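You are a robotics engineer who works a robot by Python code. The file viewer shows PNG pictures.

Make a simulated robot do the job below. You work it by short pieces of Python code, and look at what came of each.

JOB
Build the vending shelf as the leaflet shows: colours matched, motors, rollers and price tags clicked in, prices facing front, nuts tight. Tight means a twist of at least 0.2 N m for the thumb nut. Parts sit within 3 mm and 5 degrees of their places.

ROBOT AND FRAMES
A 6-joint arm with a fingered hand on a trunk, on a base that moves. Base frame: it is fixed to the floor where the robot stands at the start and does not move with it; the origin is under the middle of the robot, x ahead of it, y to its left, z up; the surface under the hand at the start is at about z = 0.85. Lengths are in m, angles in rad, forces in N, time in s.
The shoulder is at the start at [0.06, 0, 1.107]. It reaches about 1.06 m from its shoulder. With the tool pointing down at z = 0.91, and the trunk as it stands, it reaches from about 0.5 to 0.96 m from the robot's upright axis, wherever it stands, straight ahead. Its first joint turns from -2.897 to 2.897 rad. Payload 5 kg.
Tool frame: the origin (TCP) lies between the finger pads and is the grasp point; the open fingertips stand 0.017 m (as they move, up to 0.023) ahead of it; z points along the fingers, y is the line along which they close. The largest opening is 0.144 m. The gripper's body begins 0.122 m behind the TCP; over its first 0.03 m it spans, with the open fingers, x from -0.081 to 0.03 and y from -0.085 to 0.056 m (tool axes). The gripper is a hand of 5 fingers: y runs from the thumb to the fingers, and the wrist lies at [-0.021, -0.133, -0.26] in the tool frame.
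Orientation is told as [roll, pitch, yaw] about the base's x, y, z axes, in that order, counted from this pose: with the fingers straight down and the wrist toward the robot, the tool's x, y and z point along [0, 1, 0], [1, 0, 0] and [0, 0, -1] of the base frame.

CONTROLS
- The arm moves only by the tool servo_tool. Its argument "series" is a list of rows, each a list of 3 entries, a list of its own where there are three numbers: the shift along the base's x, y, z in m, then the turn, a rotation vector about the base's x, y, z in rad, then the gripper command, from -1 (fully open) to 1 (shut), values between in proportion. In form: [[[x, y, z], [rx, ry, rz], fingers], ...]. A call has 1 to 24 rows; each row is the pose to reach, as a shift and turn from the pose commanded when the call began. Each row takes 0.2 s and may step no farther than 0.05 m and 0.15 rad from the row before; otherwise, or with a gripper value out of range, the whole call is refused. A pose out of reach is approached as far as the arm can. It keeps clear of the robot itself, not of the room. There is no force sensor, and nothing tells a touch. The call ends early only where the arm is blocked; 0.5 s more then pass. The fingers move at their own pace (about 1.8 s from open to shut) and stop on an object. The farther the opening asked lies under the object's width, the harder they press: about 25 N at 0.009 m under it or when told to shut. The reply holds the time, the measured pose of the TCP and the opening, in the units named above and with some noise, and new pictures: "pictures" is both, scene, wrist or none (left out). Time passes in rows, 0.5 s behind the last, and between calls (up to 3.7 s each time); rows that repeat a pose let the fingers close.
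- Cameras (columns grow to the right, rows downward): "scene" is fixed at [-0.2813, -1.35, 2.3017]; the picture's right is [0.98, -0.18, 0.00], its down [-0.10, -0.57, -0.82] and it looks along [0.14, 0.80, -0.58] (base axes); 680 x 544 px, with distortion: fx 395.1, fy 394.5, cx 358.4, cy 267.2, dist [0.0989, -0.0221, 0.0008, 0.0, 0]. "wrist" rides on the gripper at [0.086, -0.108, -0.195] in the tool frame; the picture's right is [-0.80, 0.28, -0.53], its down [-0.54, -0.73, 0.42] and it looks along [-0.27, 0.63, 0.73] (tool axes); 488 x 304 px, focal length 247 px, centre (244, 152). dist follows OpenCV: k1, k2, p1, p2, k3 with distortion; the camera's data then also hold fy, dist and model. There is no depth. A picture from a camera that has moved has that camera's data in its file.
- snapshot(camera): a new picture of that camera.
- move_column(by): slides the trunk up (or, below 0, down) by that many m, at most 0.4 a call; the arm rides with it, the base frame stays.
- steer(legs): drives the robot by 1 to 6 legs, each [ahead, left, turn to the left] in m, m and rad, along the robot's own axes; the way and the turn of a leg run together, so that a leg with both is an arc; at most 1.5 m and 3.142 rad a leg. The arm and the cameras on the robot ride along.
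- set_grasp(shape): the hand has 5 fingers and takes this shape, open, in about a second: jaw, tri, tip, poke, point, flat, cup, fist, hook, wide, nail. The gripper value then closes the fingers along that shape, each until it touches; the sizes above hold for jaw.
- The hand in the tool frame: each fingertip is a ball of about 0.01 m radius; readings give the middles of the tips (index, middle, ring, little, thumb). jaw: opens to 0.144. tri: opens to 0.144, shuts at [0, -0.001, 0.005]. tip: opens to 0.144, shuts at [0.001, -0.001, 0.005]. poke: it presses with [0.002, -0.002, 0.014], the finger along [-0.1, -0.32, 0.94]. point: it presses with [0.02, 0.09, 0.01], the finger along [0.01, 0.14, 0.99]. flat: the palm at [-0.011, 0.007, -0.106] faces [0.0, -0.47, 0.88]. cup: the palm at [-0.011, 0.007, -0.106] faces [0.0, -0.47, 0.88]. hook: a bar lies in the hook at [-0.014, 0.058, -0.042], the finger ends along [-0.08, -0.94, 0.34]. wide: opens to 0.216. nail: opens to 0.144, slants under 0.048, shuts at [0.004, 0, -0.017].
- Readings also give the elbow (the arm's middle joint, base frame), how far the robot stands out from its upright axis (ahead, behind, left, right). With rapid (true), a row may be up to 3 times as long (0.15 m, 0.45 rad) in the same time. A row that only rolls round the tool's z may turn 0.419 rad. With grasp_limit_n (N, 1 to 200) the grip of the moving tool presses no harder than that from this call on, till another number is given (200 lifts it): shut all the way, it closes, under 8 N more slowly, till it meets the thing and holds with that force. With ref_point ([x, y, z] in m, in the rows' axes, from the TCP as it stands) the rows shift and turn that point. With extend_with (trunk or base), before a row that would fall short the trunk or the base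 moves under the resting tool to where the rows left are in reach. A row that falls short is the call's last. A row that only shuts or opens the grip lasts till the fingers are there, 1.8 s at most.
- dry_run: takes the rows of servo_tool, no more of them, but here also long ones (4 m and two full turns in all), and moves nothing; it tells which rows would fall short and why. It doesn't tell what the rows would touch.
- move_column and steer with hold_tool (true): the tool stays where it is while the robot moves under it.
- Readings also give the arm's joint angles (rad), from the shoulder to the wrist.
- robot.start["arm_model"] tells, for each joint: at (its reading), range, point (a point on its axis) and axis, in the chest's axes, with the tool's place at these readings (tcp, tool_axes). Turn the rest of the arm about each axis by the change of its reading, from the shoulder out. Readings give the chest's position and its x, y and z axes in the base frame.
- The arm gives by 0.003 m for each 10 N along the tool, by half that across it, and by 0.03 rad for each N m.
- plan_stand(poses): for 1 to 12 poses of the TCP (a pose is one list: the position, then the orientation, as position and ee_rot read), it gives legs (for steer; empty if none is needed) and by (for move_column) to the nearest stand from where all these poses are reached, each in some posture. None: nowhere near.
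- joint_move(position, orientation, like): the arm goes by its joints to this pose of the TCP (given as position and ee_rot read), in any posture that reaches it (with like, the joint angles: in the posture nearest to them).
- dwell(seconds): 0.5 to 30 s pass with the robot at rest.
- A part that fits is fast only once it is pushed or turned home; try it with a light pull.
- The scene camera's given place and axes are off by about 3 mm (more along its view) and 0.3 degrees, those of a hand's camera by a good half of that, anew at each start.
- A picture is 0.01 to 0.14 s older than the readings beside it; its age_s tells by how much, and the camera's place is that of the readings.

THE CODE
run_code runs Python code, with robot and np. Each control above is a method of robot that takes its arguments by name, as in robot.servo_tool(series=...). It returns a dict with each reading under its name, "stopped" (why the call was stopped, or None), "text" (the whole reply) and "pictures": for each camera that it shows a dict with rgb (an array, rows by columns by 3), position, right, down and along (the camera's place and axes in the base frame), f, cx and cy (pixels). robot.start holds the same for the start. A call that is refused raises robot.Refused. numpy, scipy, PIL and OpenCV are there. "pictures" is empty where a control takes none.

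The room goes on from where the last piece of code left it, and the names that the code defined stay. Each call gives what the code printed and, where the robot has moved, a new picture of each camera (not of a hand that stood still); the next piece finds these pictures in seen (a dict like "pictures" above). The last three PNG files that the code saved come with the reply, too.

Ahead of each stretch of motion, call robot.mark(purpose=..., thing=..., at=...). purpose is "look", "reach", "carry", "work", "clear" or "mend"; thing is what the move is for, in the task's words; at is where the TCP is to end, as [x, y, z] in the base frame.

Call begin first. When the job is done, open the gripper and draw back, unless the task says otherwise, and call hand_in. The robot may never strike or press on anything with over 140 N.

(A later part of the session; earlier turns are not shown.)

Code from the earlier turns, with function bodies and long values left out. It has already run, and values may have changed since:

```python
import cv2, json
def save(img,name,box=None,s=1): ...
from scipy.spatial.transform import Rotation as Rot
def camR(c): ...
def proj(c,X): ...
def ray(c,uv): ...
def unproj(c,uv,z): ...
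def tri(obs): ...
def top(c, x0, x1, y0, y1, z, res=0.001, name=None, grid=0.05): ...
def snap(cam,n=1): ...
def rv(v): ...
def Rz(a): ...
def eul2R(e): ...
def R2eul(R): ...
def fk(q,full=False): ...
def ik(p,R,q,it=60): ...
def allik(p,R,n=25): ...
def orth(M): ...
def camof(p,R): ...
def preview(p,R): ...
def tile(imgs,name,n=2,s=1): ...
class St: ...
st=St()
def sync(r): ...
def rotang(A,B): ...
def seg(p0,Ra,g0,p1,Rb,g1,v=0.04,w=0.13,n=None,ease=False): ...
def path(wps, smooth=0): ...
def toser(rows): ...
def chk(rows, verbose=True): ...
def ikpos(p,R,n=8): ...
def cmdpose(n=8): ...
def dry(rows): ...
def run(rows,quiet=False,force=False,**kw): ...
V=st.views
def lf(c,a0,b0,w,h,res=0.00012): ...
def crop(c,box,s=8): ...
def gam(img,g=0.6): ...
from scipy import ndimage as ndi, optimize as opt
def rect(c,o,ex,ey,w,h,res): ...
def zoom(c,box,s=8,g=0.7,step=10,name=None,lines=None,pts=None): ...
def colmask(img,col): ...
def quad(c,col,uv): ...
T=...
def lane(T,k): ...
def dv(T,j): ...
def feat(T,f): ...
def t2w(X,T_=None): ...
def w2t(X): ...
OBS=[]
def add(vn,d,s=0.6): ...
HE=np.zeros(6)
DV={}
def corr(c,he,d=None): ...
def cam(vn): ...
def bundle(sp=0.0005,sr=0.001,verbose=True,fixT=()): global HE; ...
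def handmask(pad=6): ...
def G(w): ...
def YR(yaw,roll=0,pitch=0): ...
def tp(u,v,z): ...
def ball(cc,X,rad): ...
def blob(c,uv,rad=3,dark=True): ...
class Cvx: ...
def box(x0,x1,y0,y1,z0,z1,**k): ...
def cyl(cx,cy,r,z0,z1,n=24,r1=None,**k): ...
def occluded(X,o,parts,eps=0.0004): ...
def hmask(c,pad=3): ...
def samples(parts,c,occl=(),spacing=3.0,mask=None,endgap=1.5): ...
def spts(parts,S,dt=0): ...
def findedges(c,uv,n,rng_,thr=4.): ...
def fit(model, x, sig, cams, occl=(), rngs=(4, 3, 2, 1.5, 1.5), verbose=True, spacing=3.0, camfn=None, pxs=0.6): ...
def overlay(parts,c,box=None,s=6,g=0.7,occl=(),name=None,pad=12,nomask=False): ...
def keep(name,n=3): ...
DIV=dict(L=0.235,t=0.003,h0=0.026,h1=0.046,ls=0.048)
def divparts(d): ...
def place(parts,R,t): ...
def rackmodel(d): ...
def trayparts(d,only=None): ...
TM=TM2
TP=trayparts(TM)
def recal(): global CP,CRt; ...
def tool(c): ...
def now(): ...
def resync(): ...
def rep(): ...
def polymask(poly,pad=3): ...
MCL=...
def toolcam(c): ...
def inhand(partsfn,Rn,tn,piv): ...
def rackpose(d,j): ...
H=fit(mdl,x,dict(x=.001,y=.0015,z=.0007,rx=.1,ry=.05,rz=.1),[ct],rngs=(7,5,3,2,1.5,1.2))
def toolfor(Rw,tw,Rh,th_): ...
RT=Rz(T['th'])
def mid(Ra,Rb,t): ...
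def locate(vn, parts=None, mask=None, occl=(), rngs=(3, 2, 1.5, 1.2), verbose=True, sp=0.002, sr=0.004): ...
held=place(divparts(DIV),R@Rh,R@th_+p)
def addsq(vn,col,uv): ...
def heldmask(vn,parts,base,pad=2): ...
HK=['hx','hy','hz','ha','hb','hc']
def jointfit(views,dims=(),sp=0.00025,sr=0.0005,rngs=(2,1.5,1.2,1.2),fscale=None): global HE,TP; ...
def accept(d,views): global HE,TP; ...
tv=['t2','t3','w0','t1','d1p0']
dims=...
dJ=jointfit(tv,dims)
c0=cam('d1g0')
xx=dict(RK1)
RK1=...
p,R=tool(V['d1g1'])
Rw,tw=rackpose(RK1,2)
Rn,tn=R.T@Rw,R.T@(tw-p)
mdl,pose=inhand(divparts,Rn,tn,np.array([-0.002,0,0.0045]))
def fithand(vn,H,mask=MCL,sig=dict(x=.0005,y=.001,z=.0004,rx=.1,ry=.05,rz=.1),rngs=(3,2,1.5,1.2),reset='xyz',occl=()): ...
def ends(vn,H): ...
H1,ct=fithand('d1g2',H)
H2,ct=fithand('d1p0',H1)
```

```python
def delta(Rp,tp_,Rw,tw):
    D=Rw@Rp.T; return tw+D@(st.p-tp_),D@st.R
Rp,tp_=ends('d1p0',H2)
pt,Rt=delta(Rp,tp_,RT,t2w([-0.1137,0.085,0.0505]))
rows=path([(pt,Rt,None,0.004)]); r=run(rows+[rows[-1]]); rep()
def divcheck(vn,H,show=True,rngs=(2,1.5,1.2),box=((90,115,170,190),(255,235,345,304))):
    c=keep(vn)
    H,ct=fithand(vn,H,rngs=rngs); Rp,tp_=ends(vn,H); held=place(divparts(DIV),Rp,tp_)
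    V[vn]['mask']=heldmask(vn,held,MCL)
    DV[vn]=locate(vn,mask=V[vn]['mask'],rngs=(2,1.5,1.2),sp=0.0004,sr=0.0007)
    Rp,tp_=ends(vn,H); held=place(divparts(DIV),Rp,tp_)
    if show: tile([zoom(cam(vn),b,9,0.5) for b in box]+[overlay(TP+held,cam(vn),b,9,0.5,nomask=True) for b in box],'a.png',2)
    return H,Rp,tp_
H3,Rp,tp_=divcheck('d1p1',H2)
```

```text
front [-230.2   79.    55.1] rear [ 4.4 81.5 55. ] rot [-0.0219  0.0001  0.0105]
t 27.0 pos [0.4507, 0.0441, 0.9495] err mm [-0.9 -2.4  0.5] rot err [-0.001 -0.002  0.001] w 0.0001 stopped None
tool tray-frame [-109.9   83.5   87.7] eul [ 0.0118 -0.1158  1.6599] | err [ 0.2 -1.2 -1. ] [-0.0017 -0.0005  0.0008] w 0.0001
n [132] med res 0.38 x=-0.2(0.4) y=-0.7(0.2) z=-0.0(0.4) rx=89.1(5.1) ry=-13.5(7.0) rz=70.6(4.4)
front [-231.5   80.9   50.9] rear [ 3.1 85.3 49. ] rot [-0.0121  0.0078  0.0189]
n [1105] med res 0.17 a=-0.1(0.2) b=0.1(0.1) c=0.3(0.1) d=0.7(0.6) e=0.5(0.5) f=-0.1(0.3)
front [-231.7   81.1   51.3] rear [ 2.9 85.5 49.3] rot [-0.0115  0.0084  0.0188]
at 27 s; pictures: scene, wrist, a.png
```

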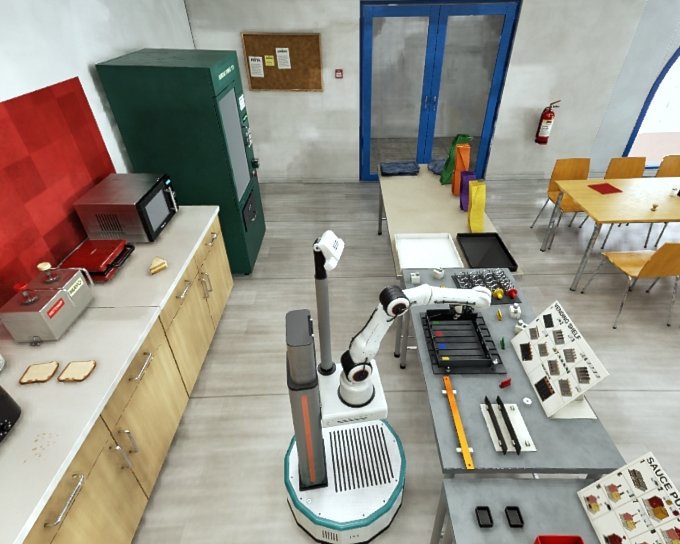

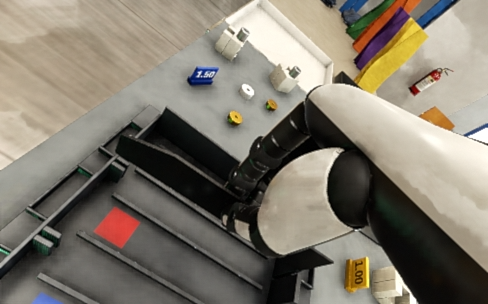

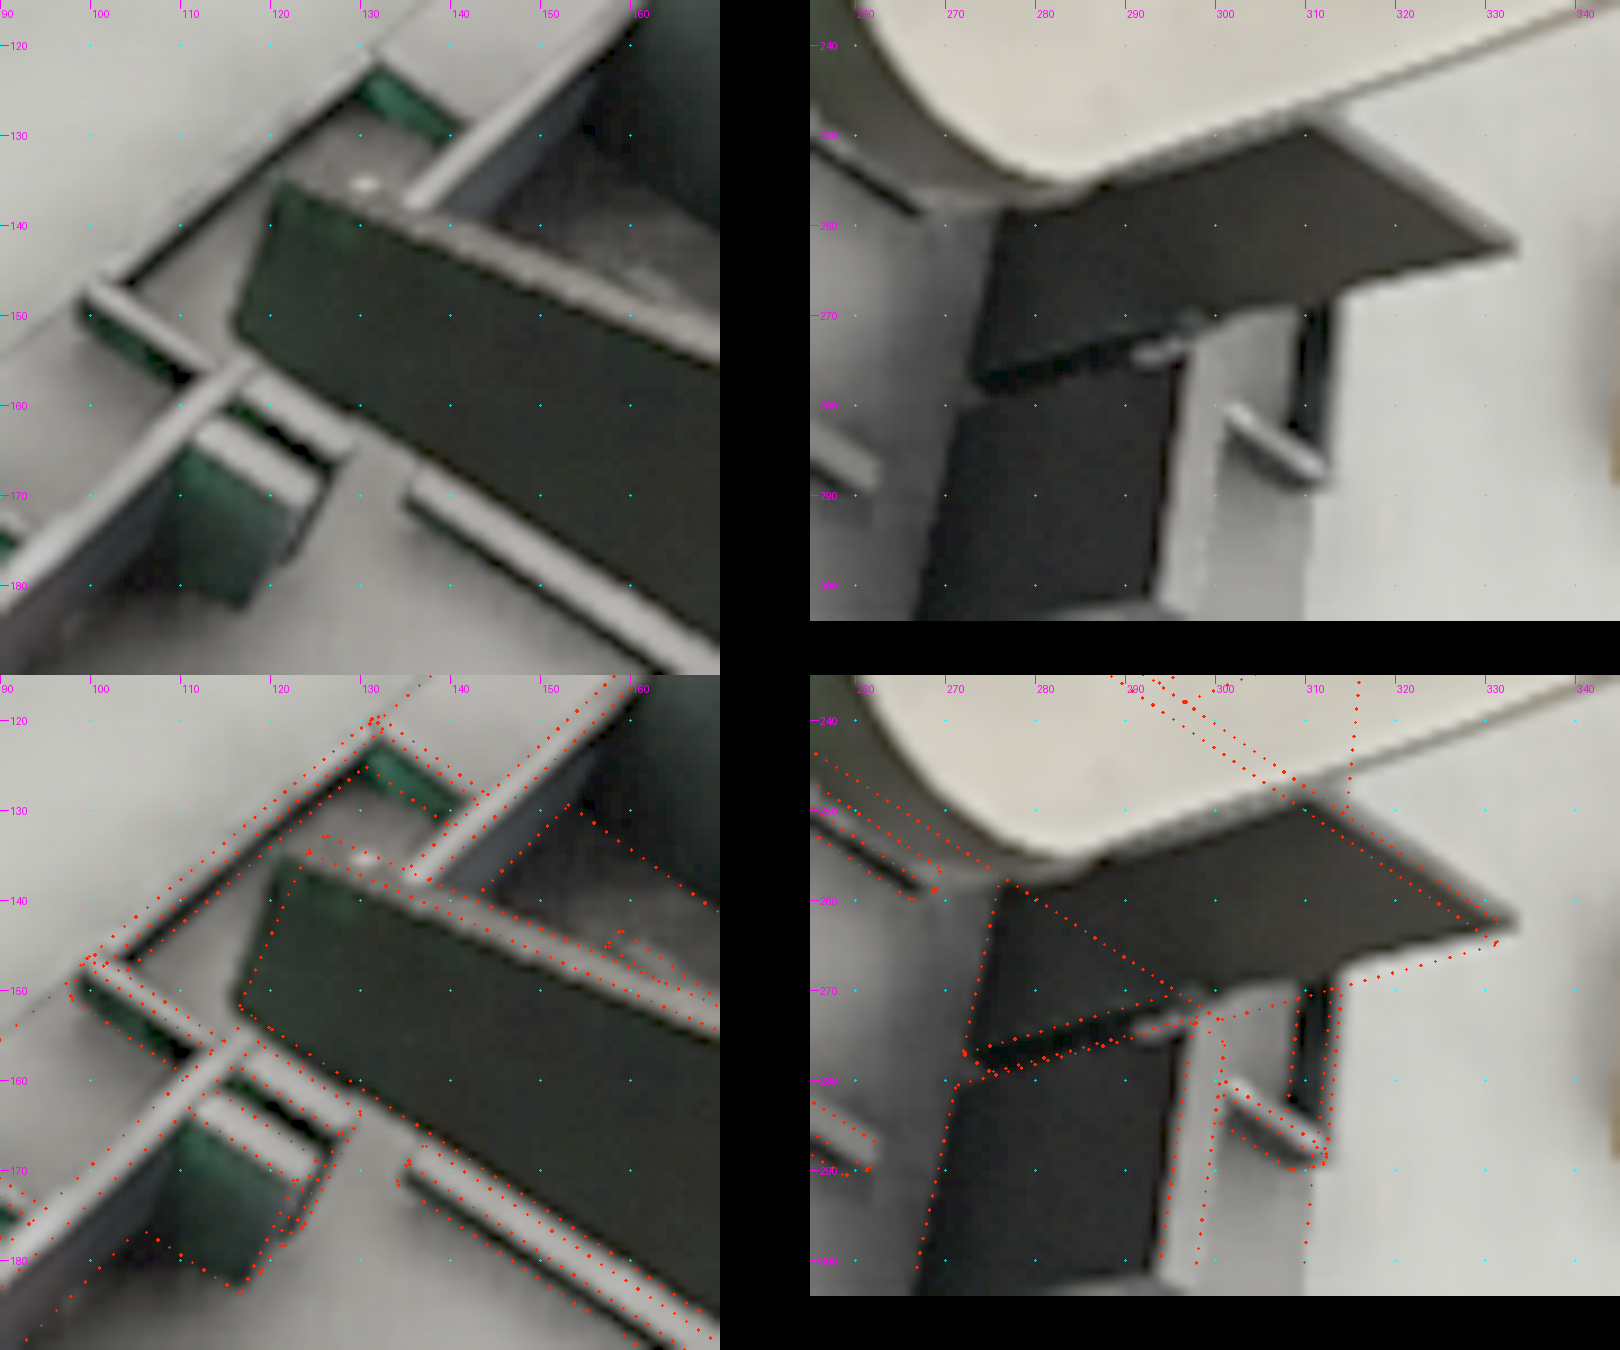

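```python
print(st.r['fingertips'])
H3,ct=fithand('d1p1',H3,rngs=(5,3,2,1.5,1.2)); ends('d1p1',H3)
a=overlay(mdl(H3),ct,(100,110,350,290),5,0.5,nomask=True)
st.r=robot.dwell(seconds=0.6); print(st.r['fingertips']); c=keep('d1p2'); rep()
H4,ct=fithand('d1p2',H3,rngs=(5,3,2,1.5,1.2)); DV['d1p2']=DV['d1p1']; ends('d1p2',H4)
tile([a,overlay(mdl(H4),ct,(100,110,350,290),5,0.5,nomask=True)],'a.png',1)
```

```text
[[0.0115, 0.0065, 0.0066], [-0.0153, 0.0068, 0.0047], [-0.0391, 0.0069, -0.0001], [-0.0602, 0.0065, -0.0166], [0.0006, -0.0116, 0.0033]]
n [143] med res 0.20 x=0.5(0.4) y=-0.0(0.2) z=-0.3(0.4) rx=88.2(4.0) ry=-14.9(5.7) rz=55.1(3.3)
front [-232.3   79.8   51.4] rear [ 2.2 87.8 50. ] rot [-0.0104  0.0058  0.0342]
[[0.0115, 0.0065, 0.0066], [-0.0153, 0.0068, 0.0047], [-0.0391, 0.0069, -0.0001], [-0.0602, 0.0065, -0.0166], [0.0006, -0.0116, 0.0033]]
tool tray-frame [-109.9   83.3   87.7] eul [ 0.011  -0.1156  1.6597] | err [ 0.3 -1.4 -0.9] [-0.0018 -0.0014  0.0006] w 0.0001
n [142] med res 0.18 x=0.3(0.4) y=-0.1(0.2) z=-0.3(0.4) rx=85.4(4.0) ry=-12.2(5.8) rz=50.4(3.3)
front [-232.1   79.    51.6] rear [ 2.3 88.1 49.8] rot [-0.0078  0.0074  0.0388]
at 28 s; pictures: scene, wrist, a.png
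```

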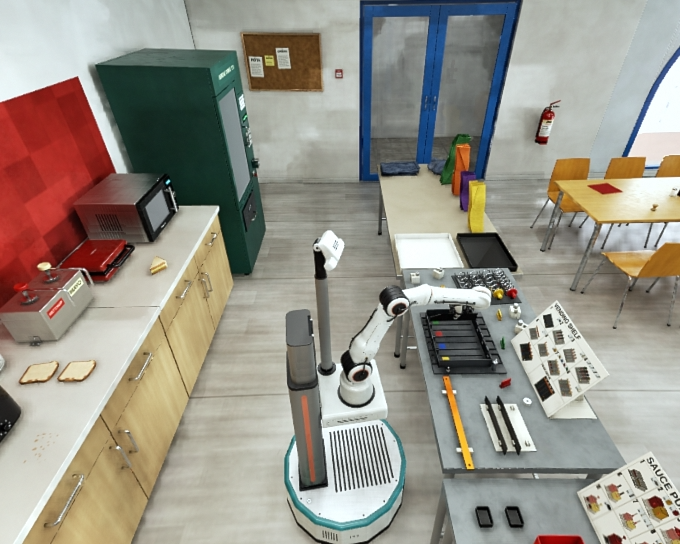

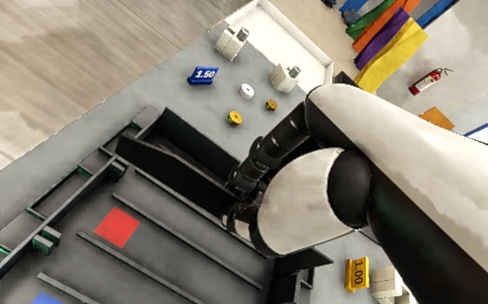

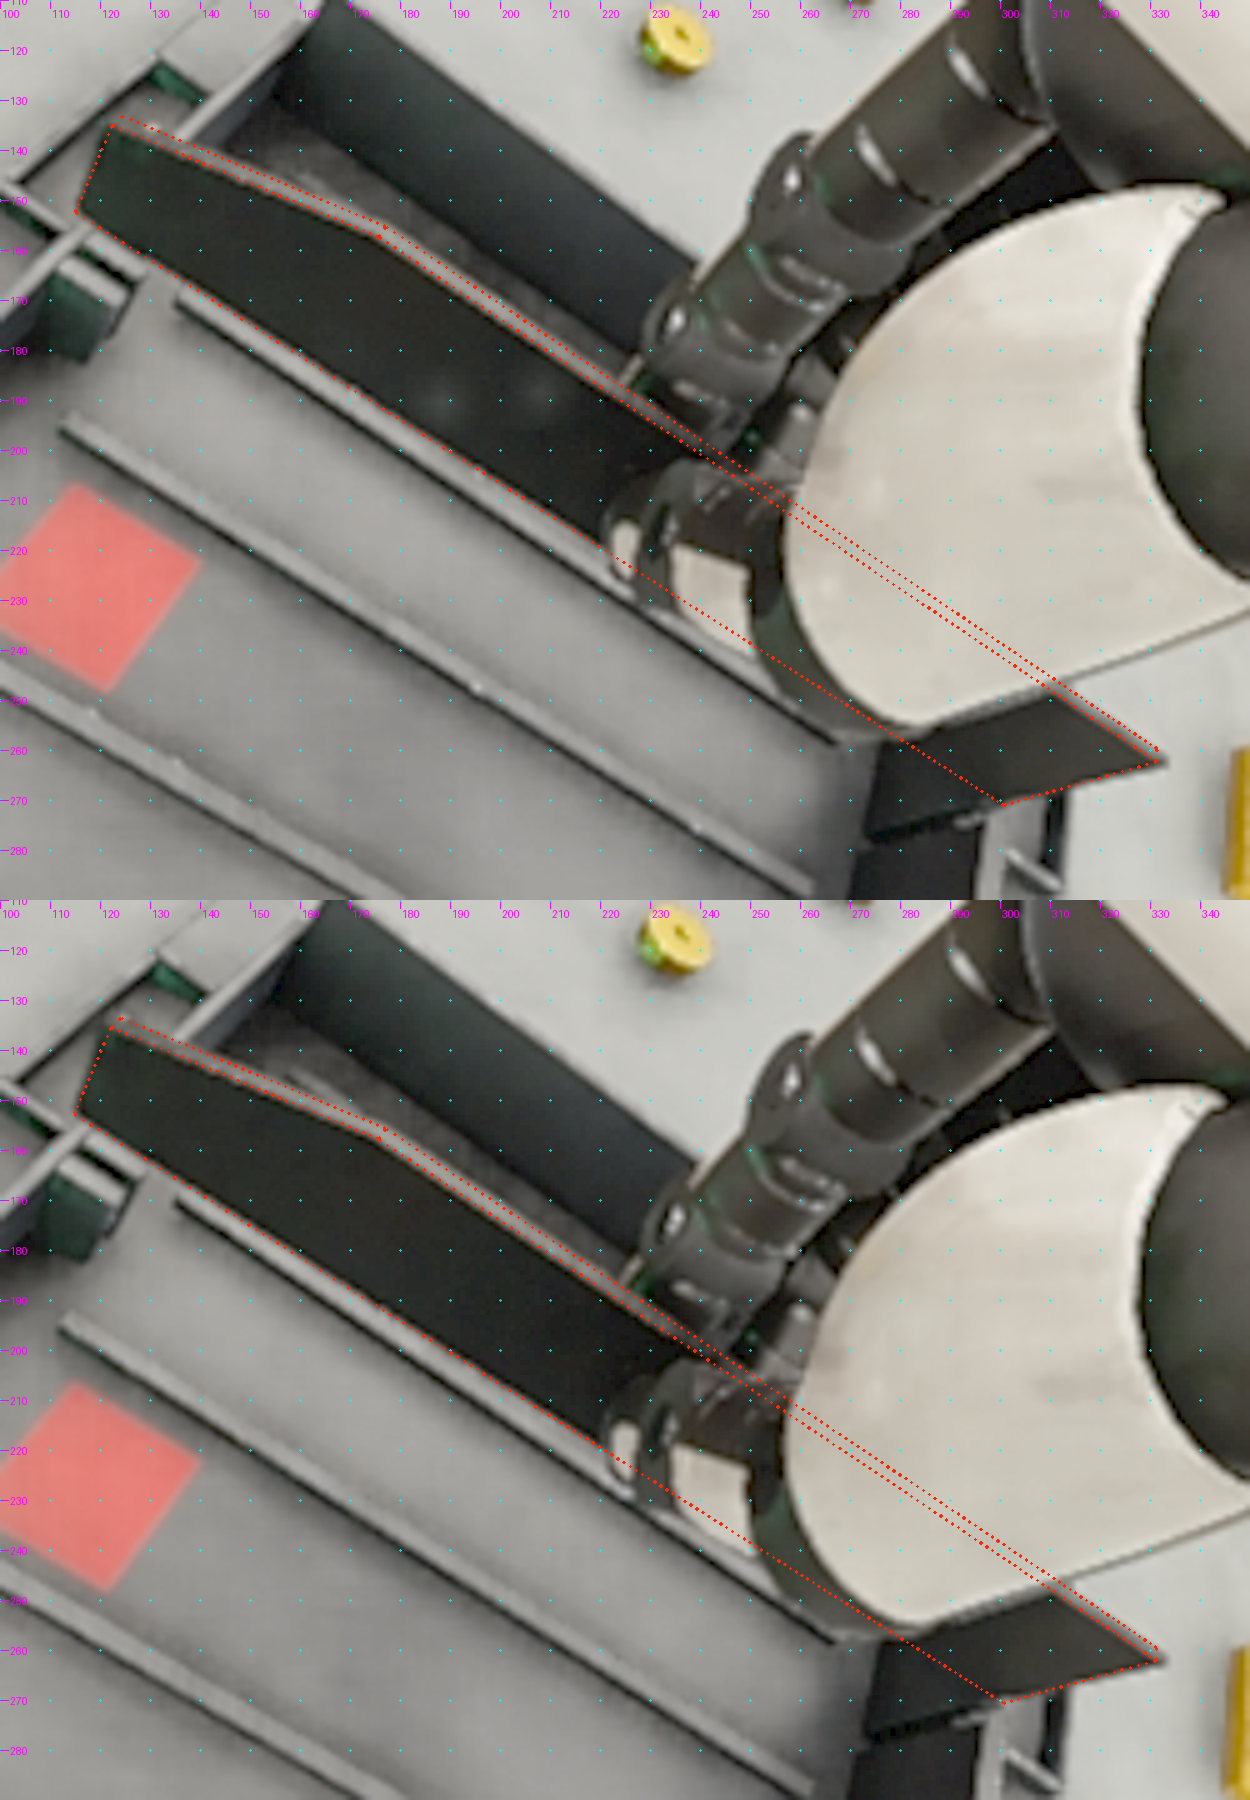

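```python
Rp,tp_=ends('d1p2',H4)
pt,Rt=delta(Rp,tp_,RT@Rz(-0.003),t2w([-0.1140,0.085,0.0505]))
rows=path([(pt,Rt,None,0.004)]); r=run(rows+[rows[-1]]); rep(); print(r['fingertips'])
H5,Rp,tp_=divcheck('d1p3',H4,rngs=(4,3,2,1.5,1.2))
```

```text
front [-232.1   79.    51.6] rear [ 2.3 88.1 49.8] rot [-0.0078  0.0074  0.0388]
t 28.3 pos [0.4517, 0.0439, 0.9505] err mm [-0.7 -3.4  1.6] rot err [0.004 0.    0.005] w 0.0001 stopped None
tool tray-frame [-110.3   83.7   88.4] eul [ 0.0036 -0.1261  1.6223] | err [-0.8 -1.9 -0.1] [ 0.0012 -0.0005  0.0041] w 0.0001
[[0.0115, 0.0065, 0.0066], [-0.0153, 0.0068, 0.0047], [-0.0391, 0.0069, -0.0001], [-0.0602, 0.0065, -0.0166], [0.0006, -0.0116, 0.0033]]
n [144] med res 0.21 x=0.6(0.3) y=-0.2(0.2) z=-0.3(0.4) rx=81.7(3.8) ry=-1.9(5.8) rz=44.0(3.3)
front [-232.8   83.5   52.2] rear [ 1.8 85.3 49.9] rot [0.0059 0.0101 0.0078]
n [1117] med res 0.17 a=0.8(0.2) b=0.1(0.1) c=-0.2(0.1) d=0.9(0.6) e=0.3(0.5) f=-0.1(0.3)
front [-232.    83.9   52.2] rear [ 2.5 85.7 49.7] rot [0.0067 0.0105 0.0077]
at 28 s; pictures: scene, wrist, a.png
```

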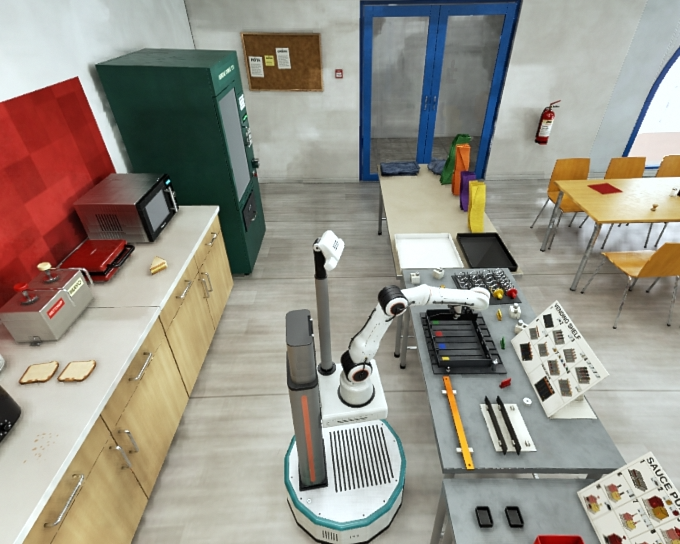

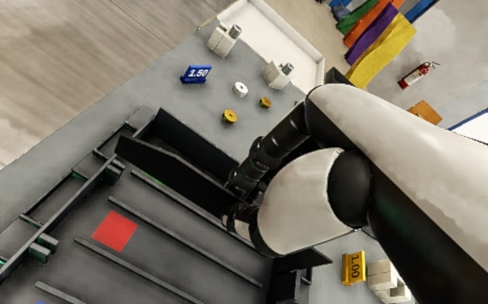

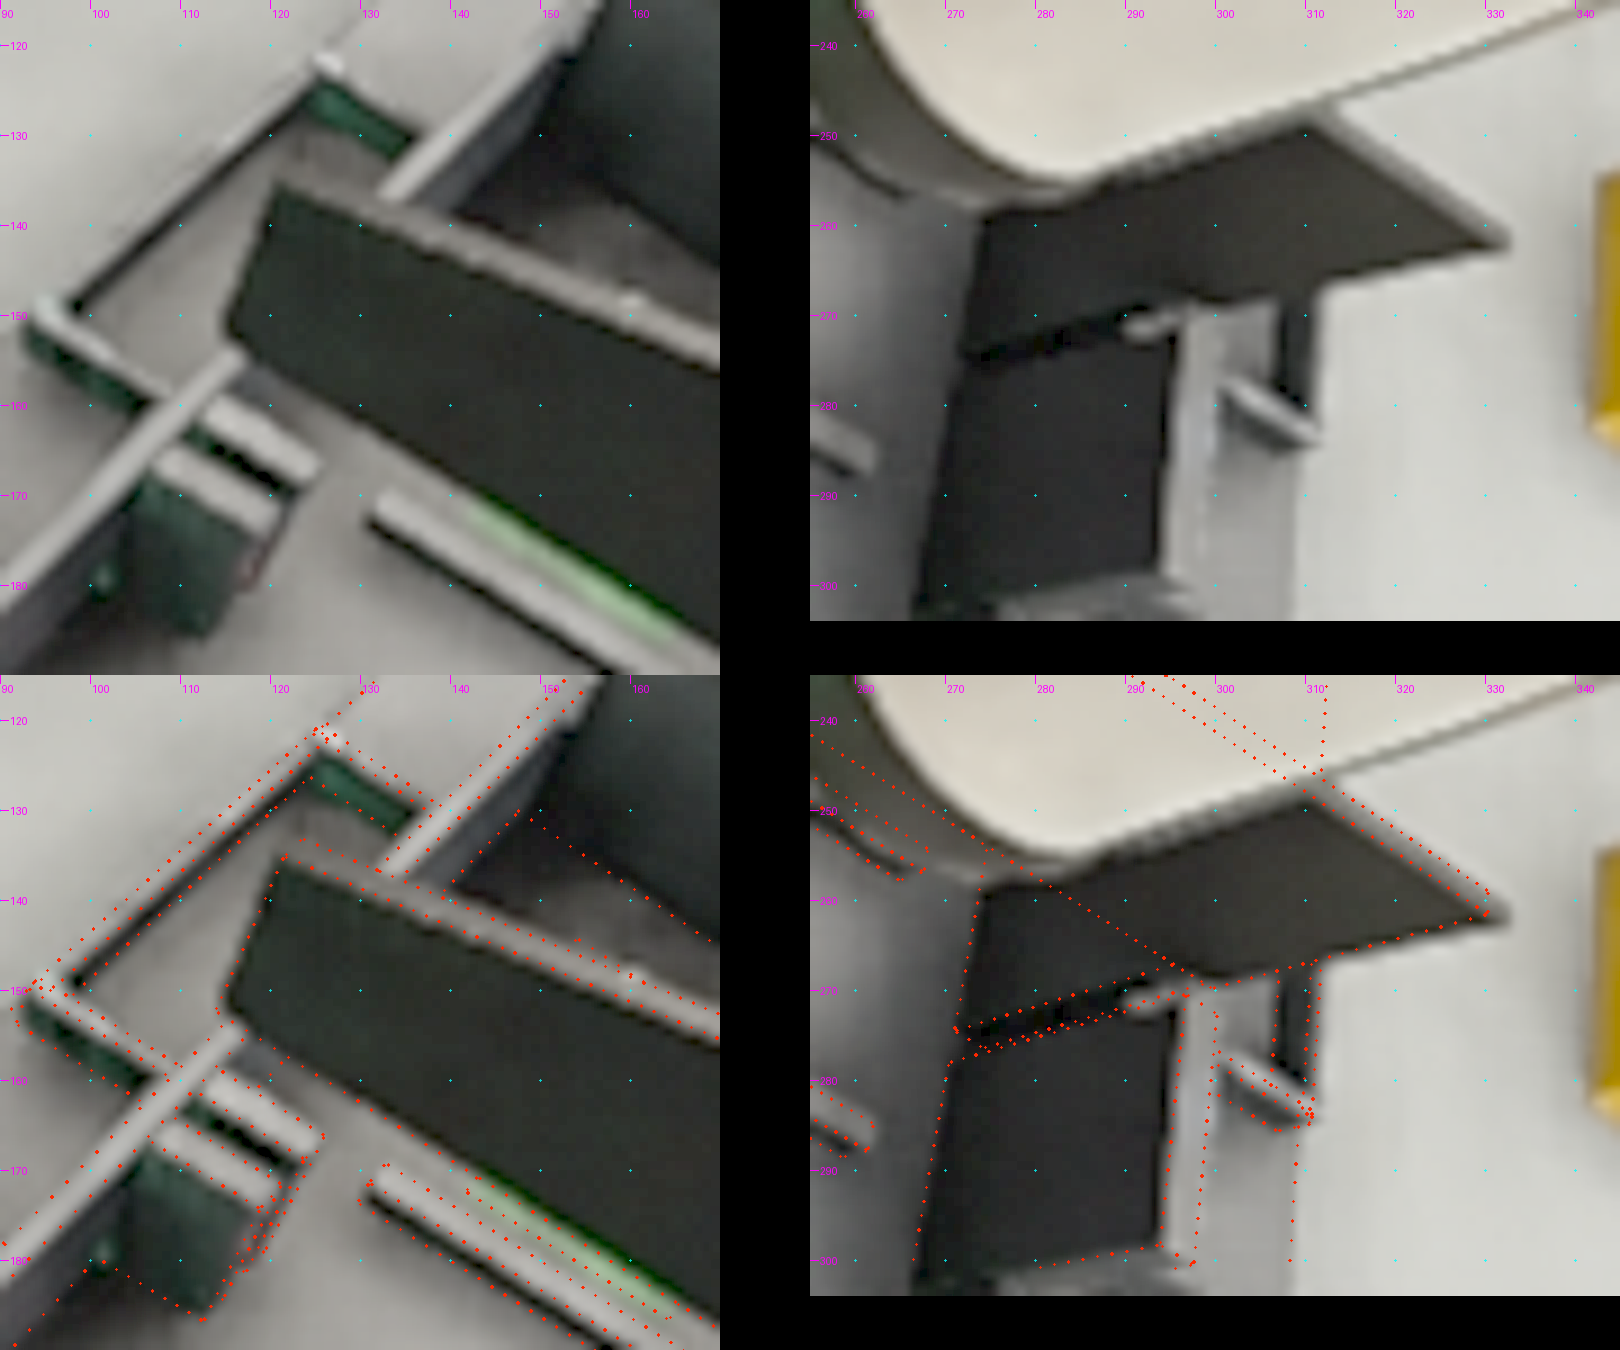

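```python
pt,Rt=delta(Rp,tp_,RT@Rz(-0.002)@rv([0,0.006,0]),t2w([-0.1138,0.085,0.0505]))
rows=path([(pt,Rt,None,0.004),(pt-[0,0,0.006],None,None,0.003),(pt-[0,0,0.016],None,None,0.005)]); r=run(rows); rep(); print(r['fingertips'])
H6,Rp,tp_=divcheck('d1p4',H5,rngs=(4,3,2,1.5,1.2))
```

```text
t 29.9 pos [0.4529, 0.0466, 0.9388] err mm [-0.3 -1.   6.4] rot err [ 0.007 -0.01   0.005] w 0.0001 stopped None
tool tray-frame [-109.8   84.5   77.6] eul [-0.0087 -0.1239  1.6138] | err [-1.1 -1.5  5.5] [ 0.0063 -0.0082  0.0038] w 0.0001
[[0.0102, 0.0073, 0.006], [-0.0153, 0.0068, 0.0047], [-0.0374, 0.0049, -0.0003], [-0.0602, 0.0065, -0.0166], [0.0006, -0.0116, 0.0033]]
n [144] med res 0.15 x=0.4(0.4) y=0.4(0.2) z=-0.3(0.4) rx=78.1(3.8) ry=-83.6(6.4) rz=70.4(3.7)
front [-228.5   90.2   30.4] rear [ 5.2 81.9 49.4] rot [ 0.0098 -0.0813 -0.0351]
n [1103] med res 0.18 a=0.8(0.1) b=0.5(0.1) c=0.1(0.1) d=0.9(0.6) e=-0.5(0.5) f=0.7(0.3)
front [-227.8   91.    30.7] rear [ 5.9 82.8 49.7] rot [ 0.0108 -0.0816 -0.0345]
at 30 s; pictures: scene, wrist, a.png
```

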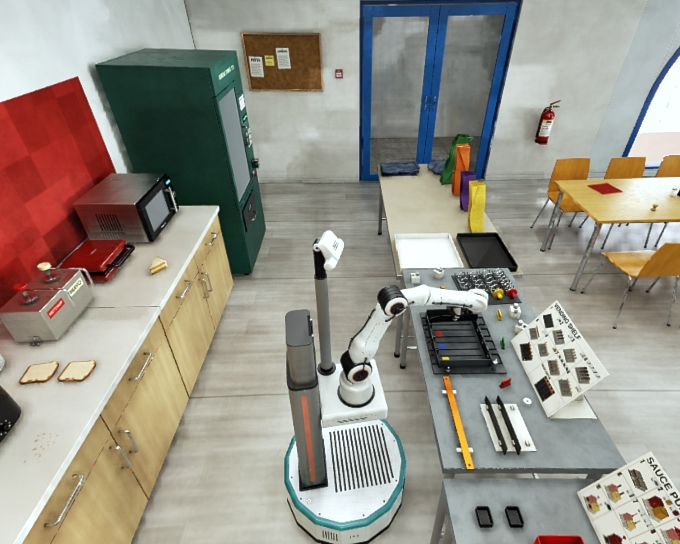

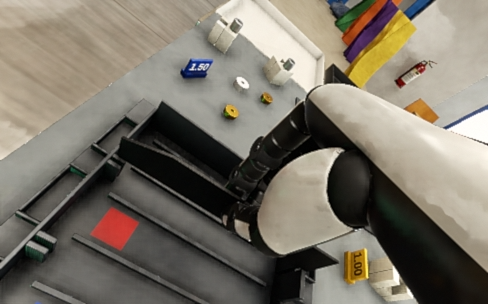

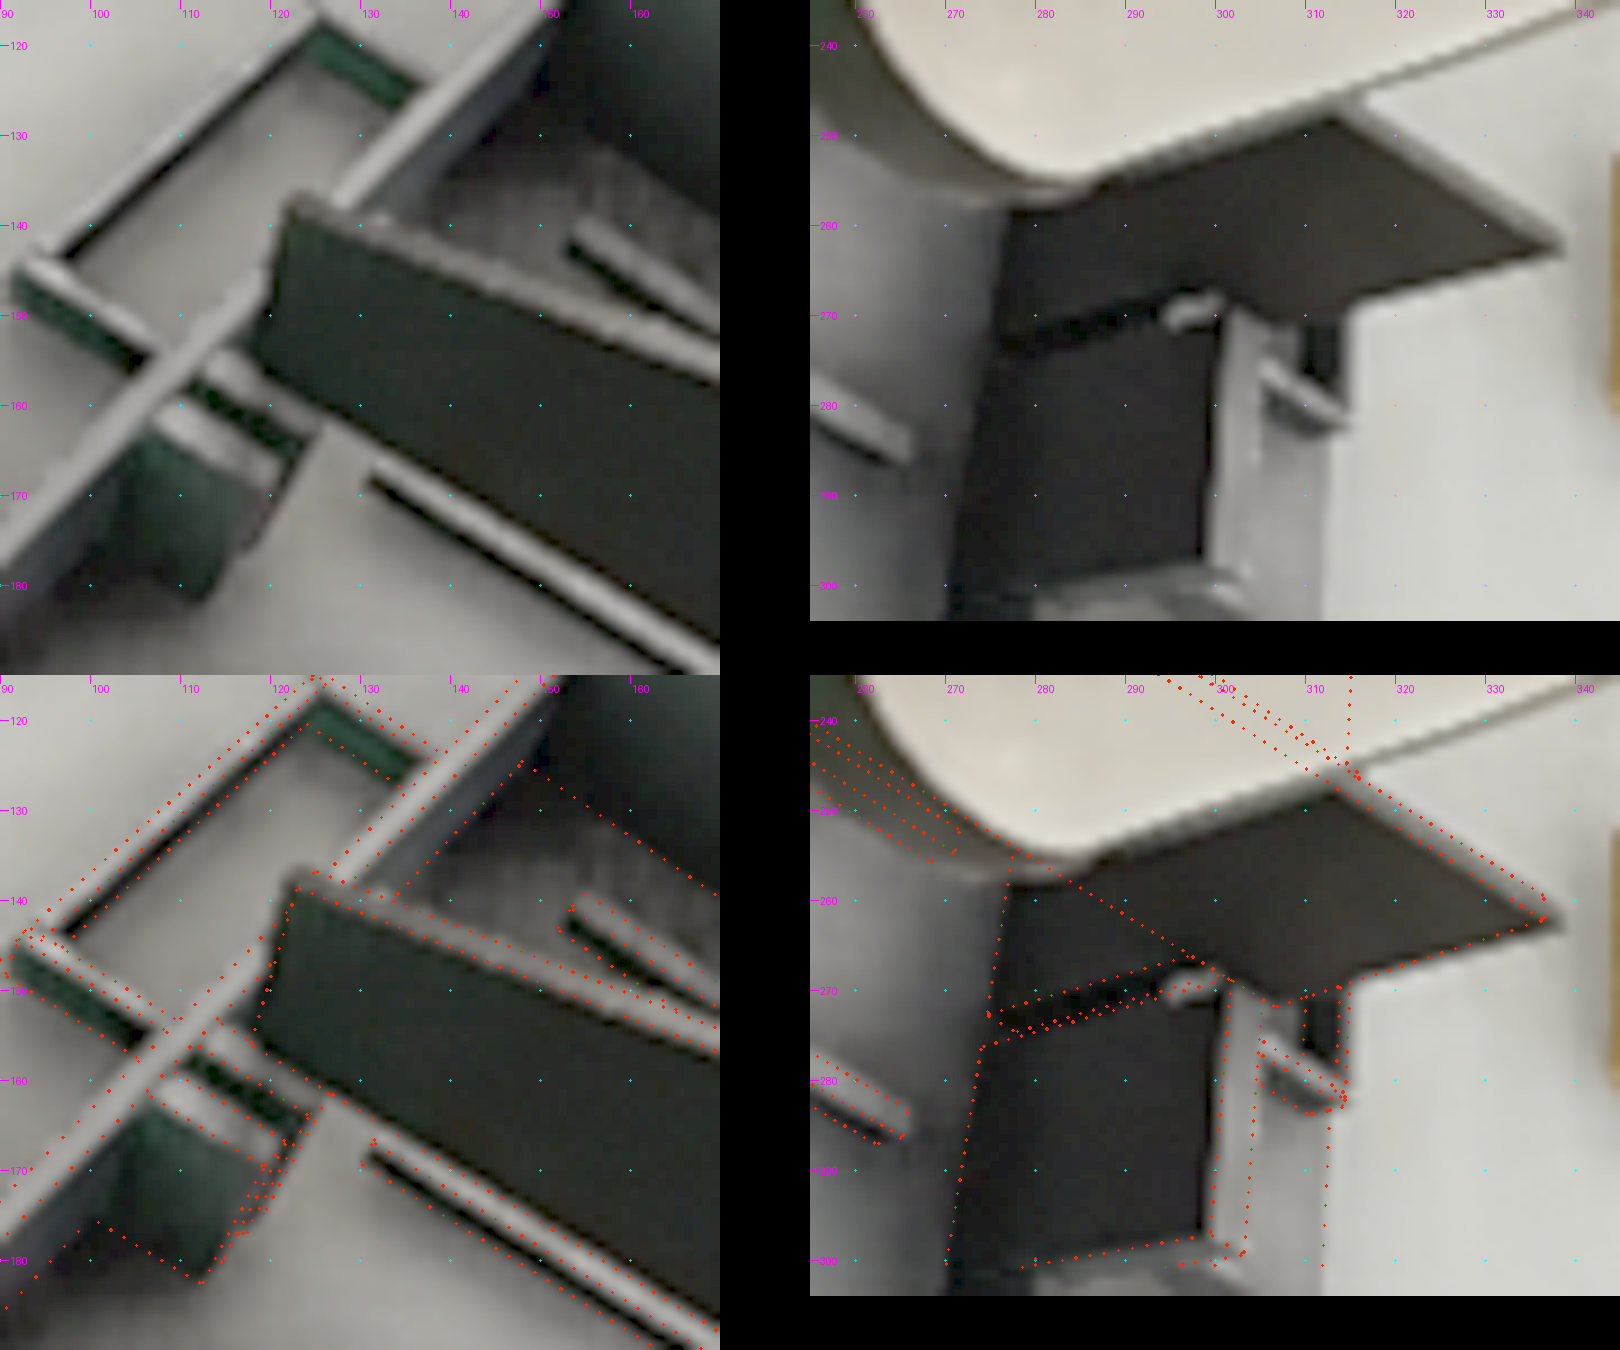

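```python
def plate(fv,fw,rv_,rw,uc=-0.1140,roll=0):
    a=np.arctan2(rv_-fv,DIV['L']); b=-np.arcsin((rw-fw)/DIV['L'])
    return RT@Rz(a)@rv([0,b,0])@rv([roll,0,0]),t2w([uc,(fv+rv_)/2,(fw+rw)/2])
robot.mark(purpose="mend",thing="divider 1",at=tp(-0.114,0.085,0.894).tolist())
# unloaded tool = command + the free-air error seen before
p,R=now(); Rh,th_=R.T@Rp,R.T@(tp_-p)
FE=(np.array([-0.0006,-0.0016,-0.0005])@RT.T, np.array([0.001,-0.0005,0.003])@RT.T)
def cmdfor(Rw,tw,Rh,th_,fe=None):
    fe=FE if fe is None else fe
    pt,Rt=toolfor(Rw,tw,Rh,th_); return pt-fe[0],rv(-fe[1])@Rt
pt,Rt=cmdfor(*plate(0.0845,0.0325,0.0845,0.054),Rh,th_)
print((pt-st.p)@RT*1000,Rot.from_matrix(Rt@st.R.T).as_rotvec()@RT)
rows=path([(st.p+[0,0,pt[2]-st.p[2]],None,None,0.01),(pt,Rt,None,0.004,0.03)]); r=run(rows+[rows[-1]]); rep(); print(r['fingertips'])
H7,Rp,tp_=divcheck('d1p5',H6,rngs=(4,3,2,1.5,1.2))
```

```text
[-3.8229 -1.7973  9.1319] [-0.007  -0.0177  0.0349]
t 30.9 pos [0.4476, 0.0437, 0.9435] err mm [-1.6 -2.7  2. ] rot err [-0.    -0.004 -0.003] w 0.0001 stopped None
tool tray-frame [-113.7   82.7   82.1] eul [-0.0201 -0.1113  1.6419] | err [-1.2 -1.5  0.9] [ 0.0015 -0.0025 -0.0042] w 0.0001
[[0.0049, 0.0077, 0.006], [-0.0153, 0.0068, 0.0047], [-0.0391, 0.0041, -0.0002], [-0.0602, 0.0065, -0.0166], [-0.0014, -0.0114, 0.0035]]
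n [135] med res 0.36 x=-0.0(0.4) y=0.7(0.2) z=-0.1(0.4) rx=178.6(5.1) ry=-82.0(6.5) rz=112.6(4.3)
front [-231.5   86.4   33.2] rear [ 1.8 75.5 55.4] rot [-0.101  -0.0921 -0.0511]
n [1044] med res 0.16 a=0.9(0.2) b=0.2(0.1) c=-1.0(0.1) d=0.2(0.6) e=-0.1(0.5) f=1.0(0.3)
front [-230.7   86.8   32.3] rear [ 2.6 76.1 54.4] rot [-0.1008 -0.0923 -0.0501]
at 31 s; pictures: scene, wrist, a.png
```

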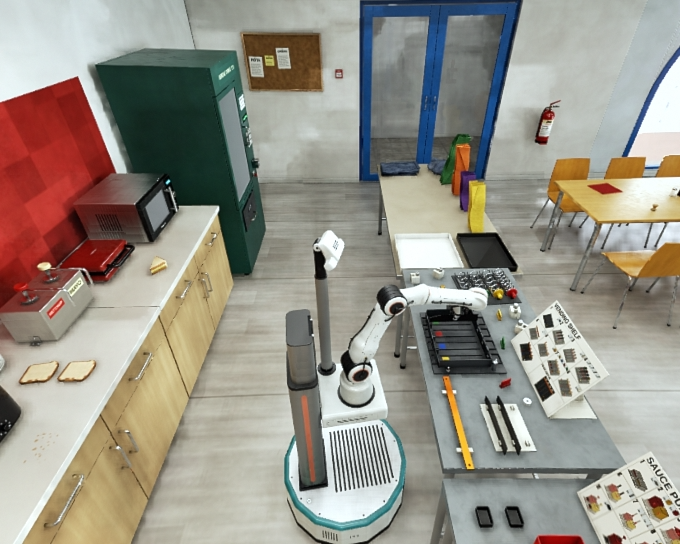

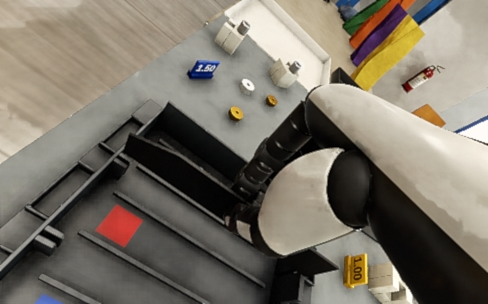

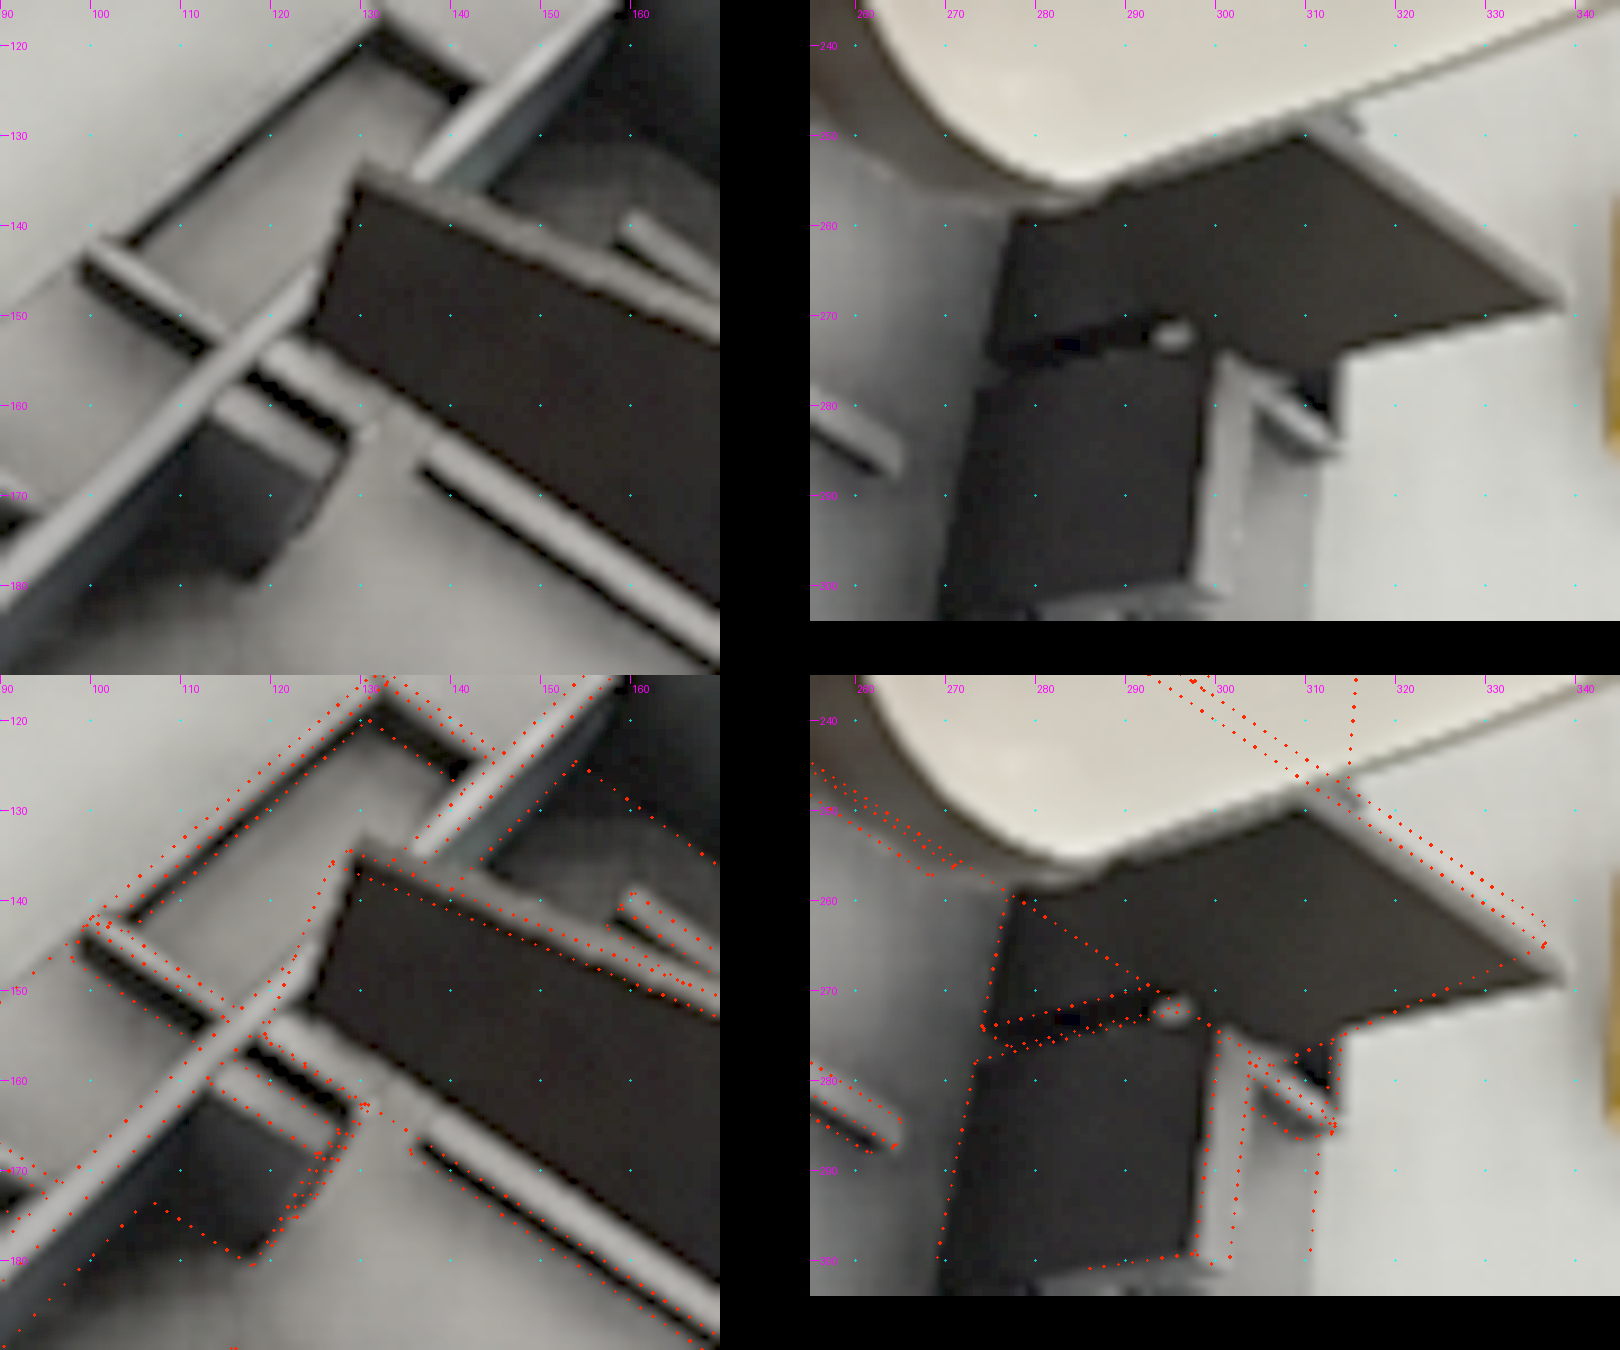

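```python
def initcorners(vn,H,uvs):
    ct=toolcam(V[vn]); L=DIV['L']; y=-DIV['t']/2
    X=np.array([(-L/2,y,DIV['h0']),(-L/2,y,0),(L/2,y,DIV['h1']),(L/2,y,0)]); ks=['x','y','z','rx','ry','rz']; ok=[i for i,u in enumerate(uvs) if u is not None]
    def res(v):
        d=dict(H);d.update(zip(ks,v));Rh,t=pose(d)
        return np.r_[(proj(ct,X[ok]@Rh.T+t)-np.array([uvs[i] for i in ok])).ravel()/0.5,v[:3]/0.0007,(v[3]-0.08)/0.05]
    v=opt.least_squares(res,np.array([H[k] for k in ks]),x_scale=0.01).x; d=dict(H);d.update(zip(ks,v));print(v.round(4));return d
H7=initcorners('d1p5',H6,[(129,135.3),(124,151),(338.5,269.3),(307.5,277)])
H7,ct=fithand('d1p5',H7,rngs=(1.5,1.5,1.2)); Rp,tp_=ends('d1p5',H7)
overlay(mdl(H7),ct,(100,110,350,290),6,0.5,name='a.png',nomask=True)
```

```text
[-0.0001  0.0001 -0.0009  0.0371 -0.1015  0.1283]
n [146] med res 0.23 x=0.1(0.4) y=-0.2(0.2) z=-0.0(0.3) rx=31.4(4.5) ry=-115.9(6.2) rz=126.0(3.6)
front [-229.3   93.4   29.2] rear [ 3.2 77.8 56.9] rot [ 0.0477 -0.1199 -0.0643]
at 31 s; pictures: a.png
```

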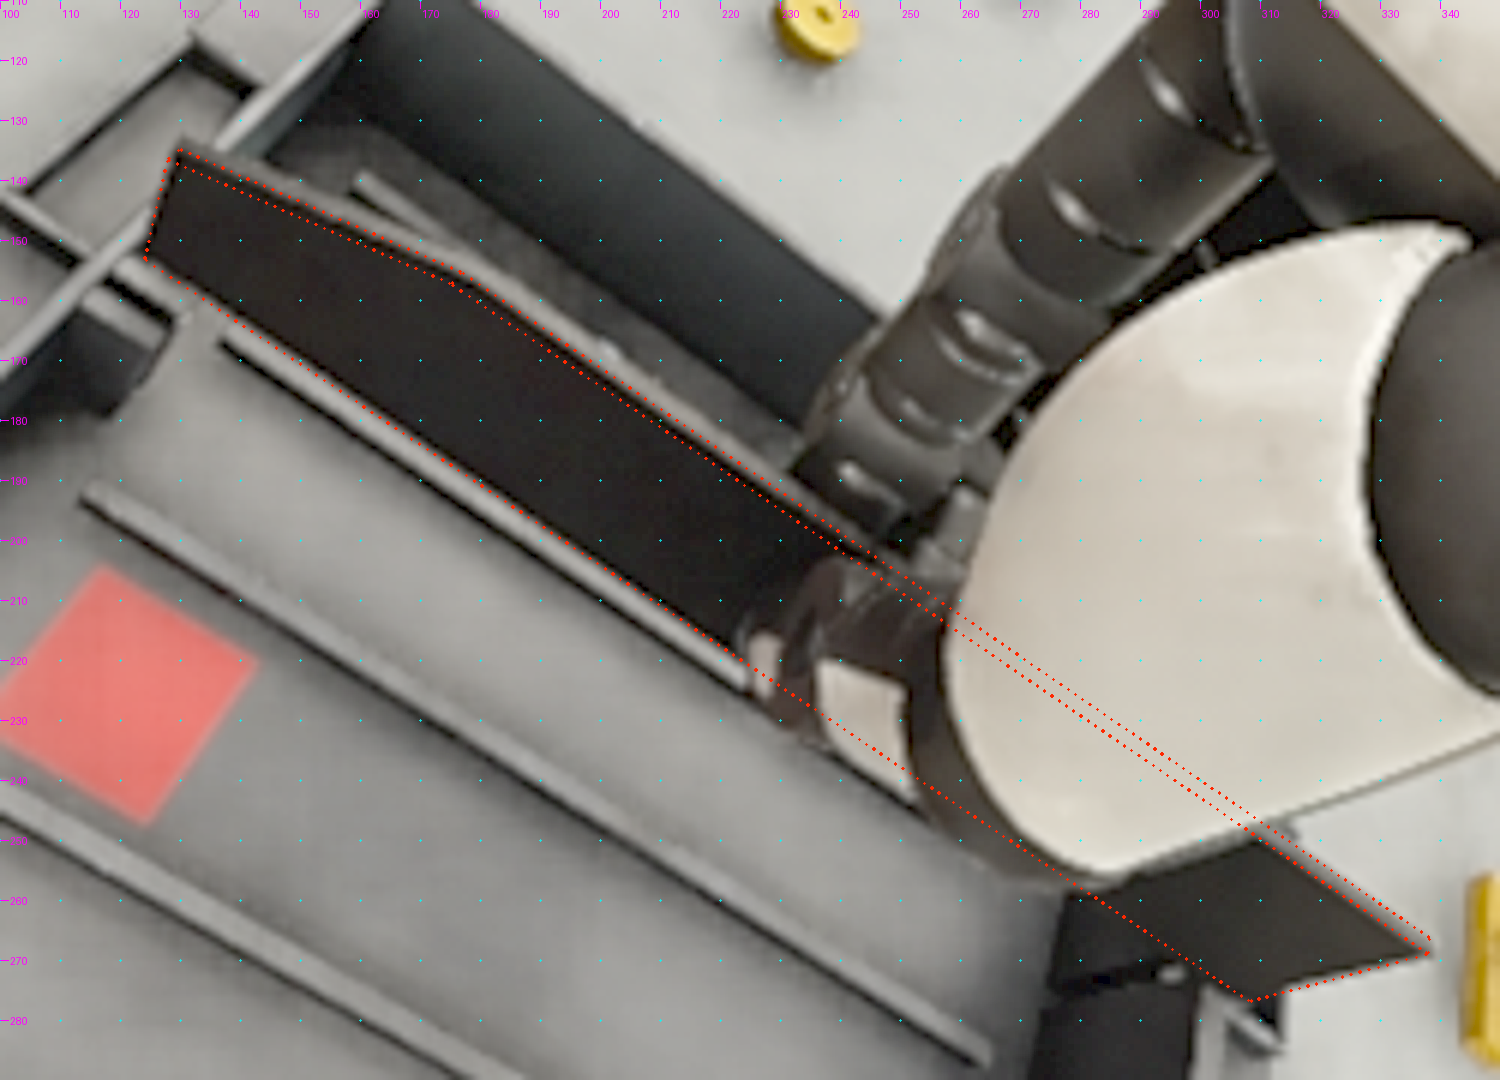

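```python
rows=path([(st.p+[0,0,0.004],None,None,0.004)]); r=run(rows+[rows[-1]]*3,grasp_limit_n=10); rep(); print(r['fingertips'])
c=keep('d1p6'); zoom(cam('d1p6'),(100,110,350,290),6,0.5,name='a.png');
```

```text
t 32.1 pos [0.4477, 0.0448, 0.9459] err mm [-1.5 -1.6  0.4] rot err [-0.    -0.002 -0.003] w 0.0001 stopped None
tool tray-frame [-113.1   81.7   84.5] eul [-0.0179 -0.1106  1.6425] | err [-0.6 -2.5 -0.7] [ 0.0006 -0.0003 -0.0033] w 0.0001
[[0.0078, 0.0084, 0.0065], [-0.015, 0.0082, 0.0054], [-0.0382, 0.0058, 0.0002], [-0.0602, 0.0065, -0.0166], [0.0004, -0.0119, 0.0043]]
at 32 s; pictures: scene, wrist, a.png
```

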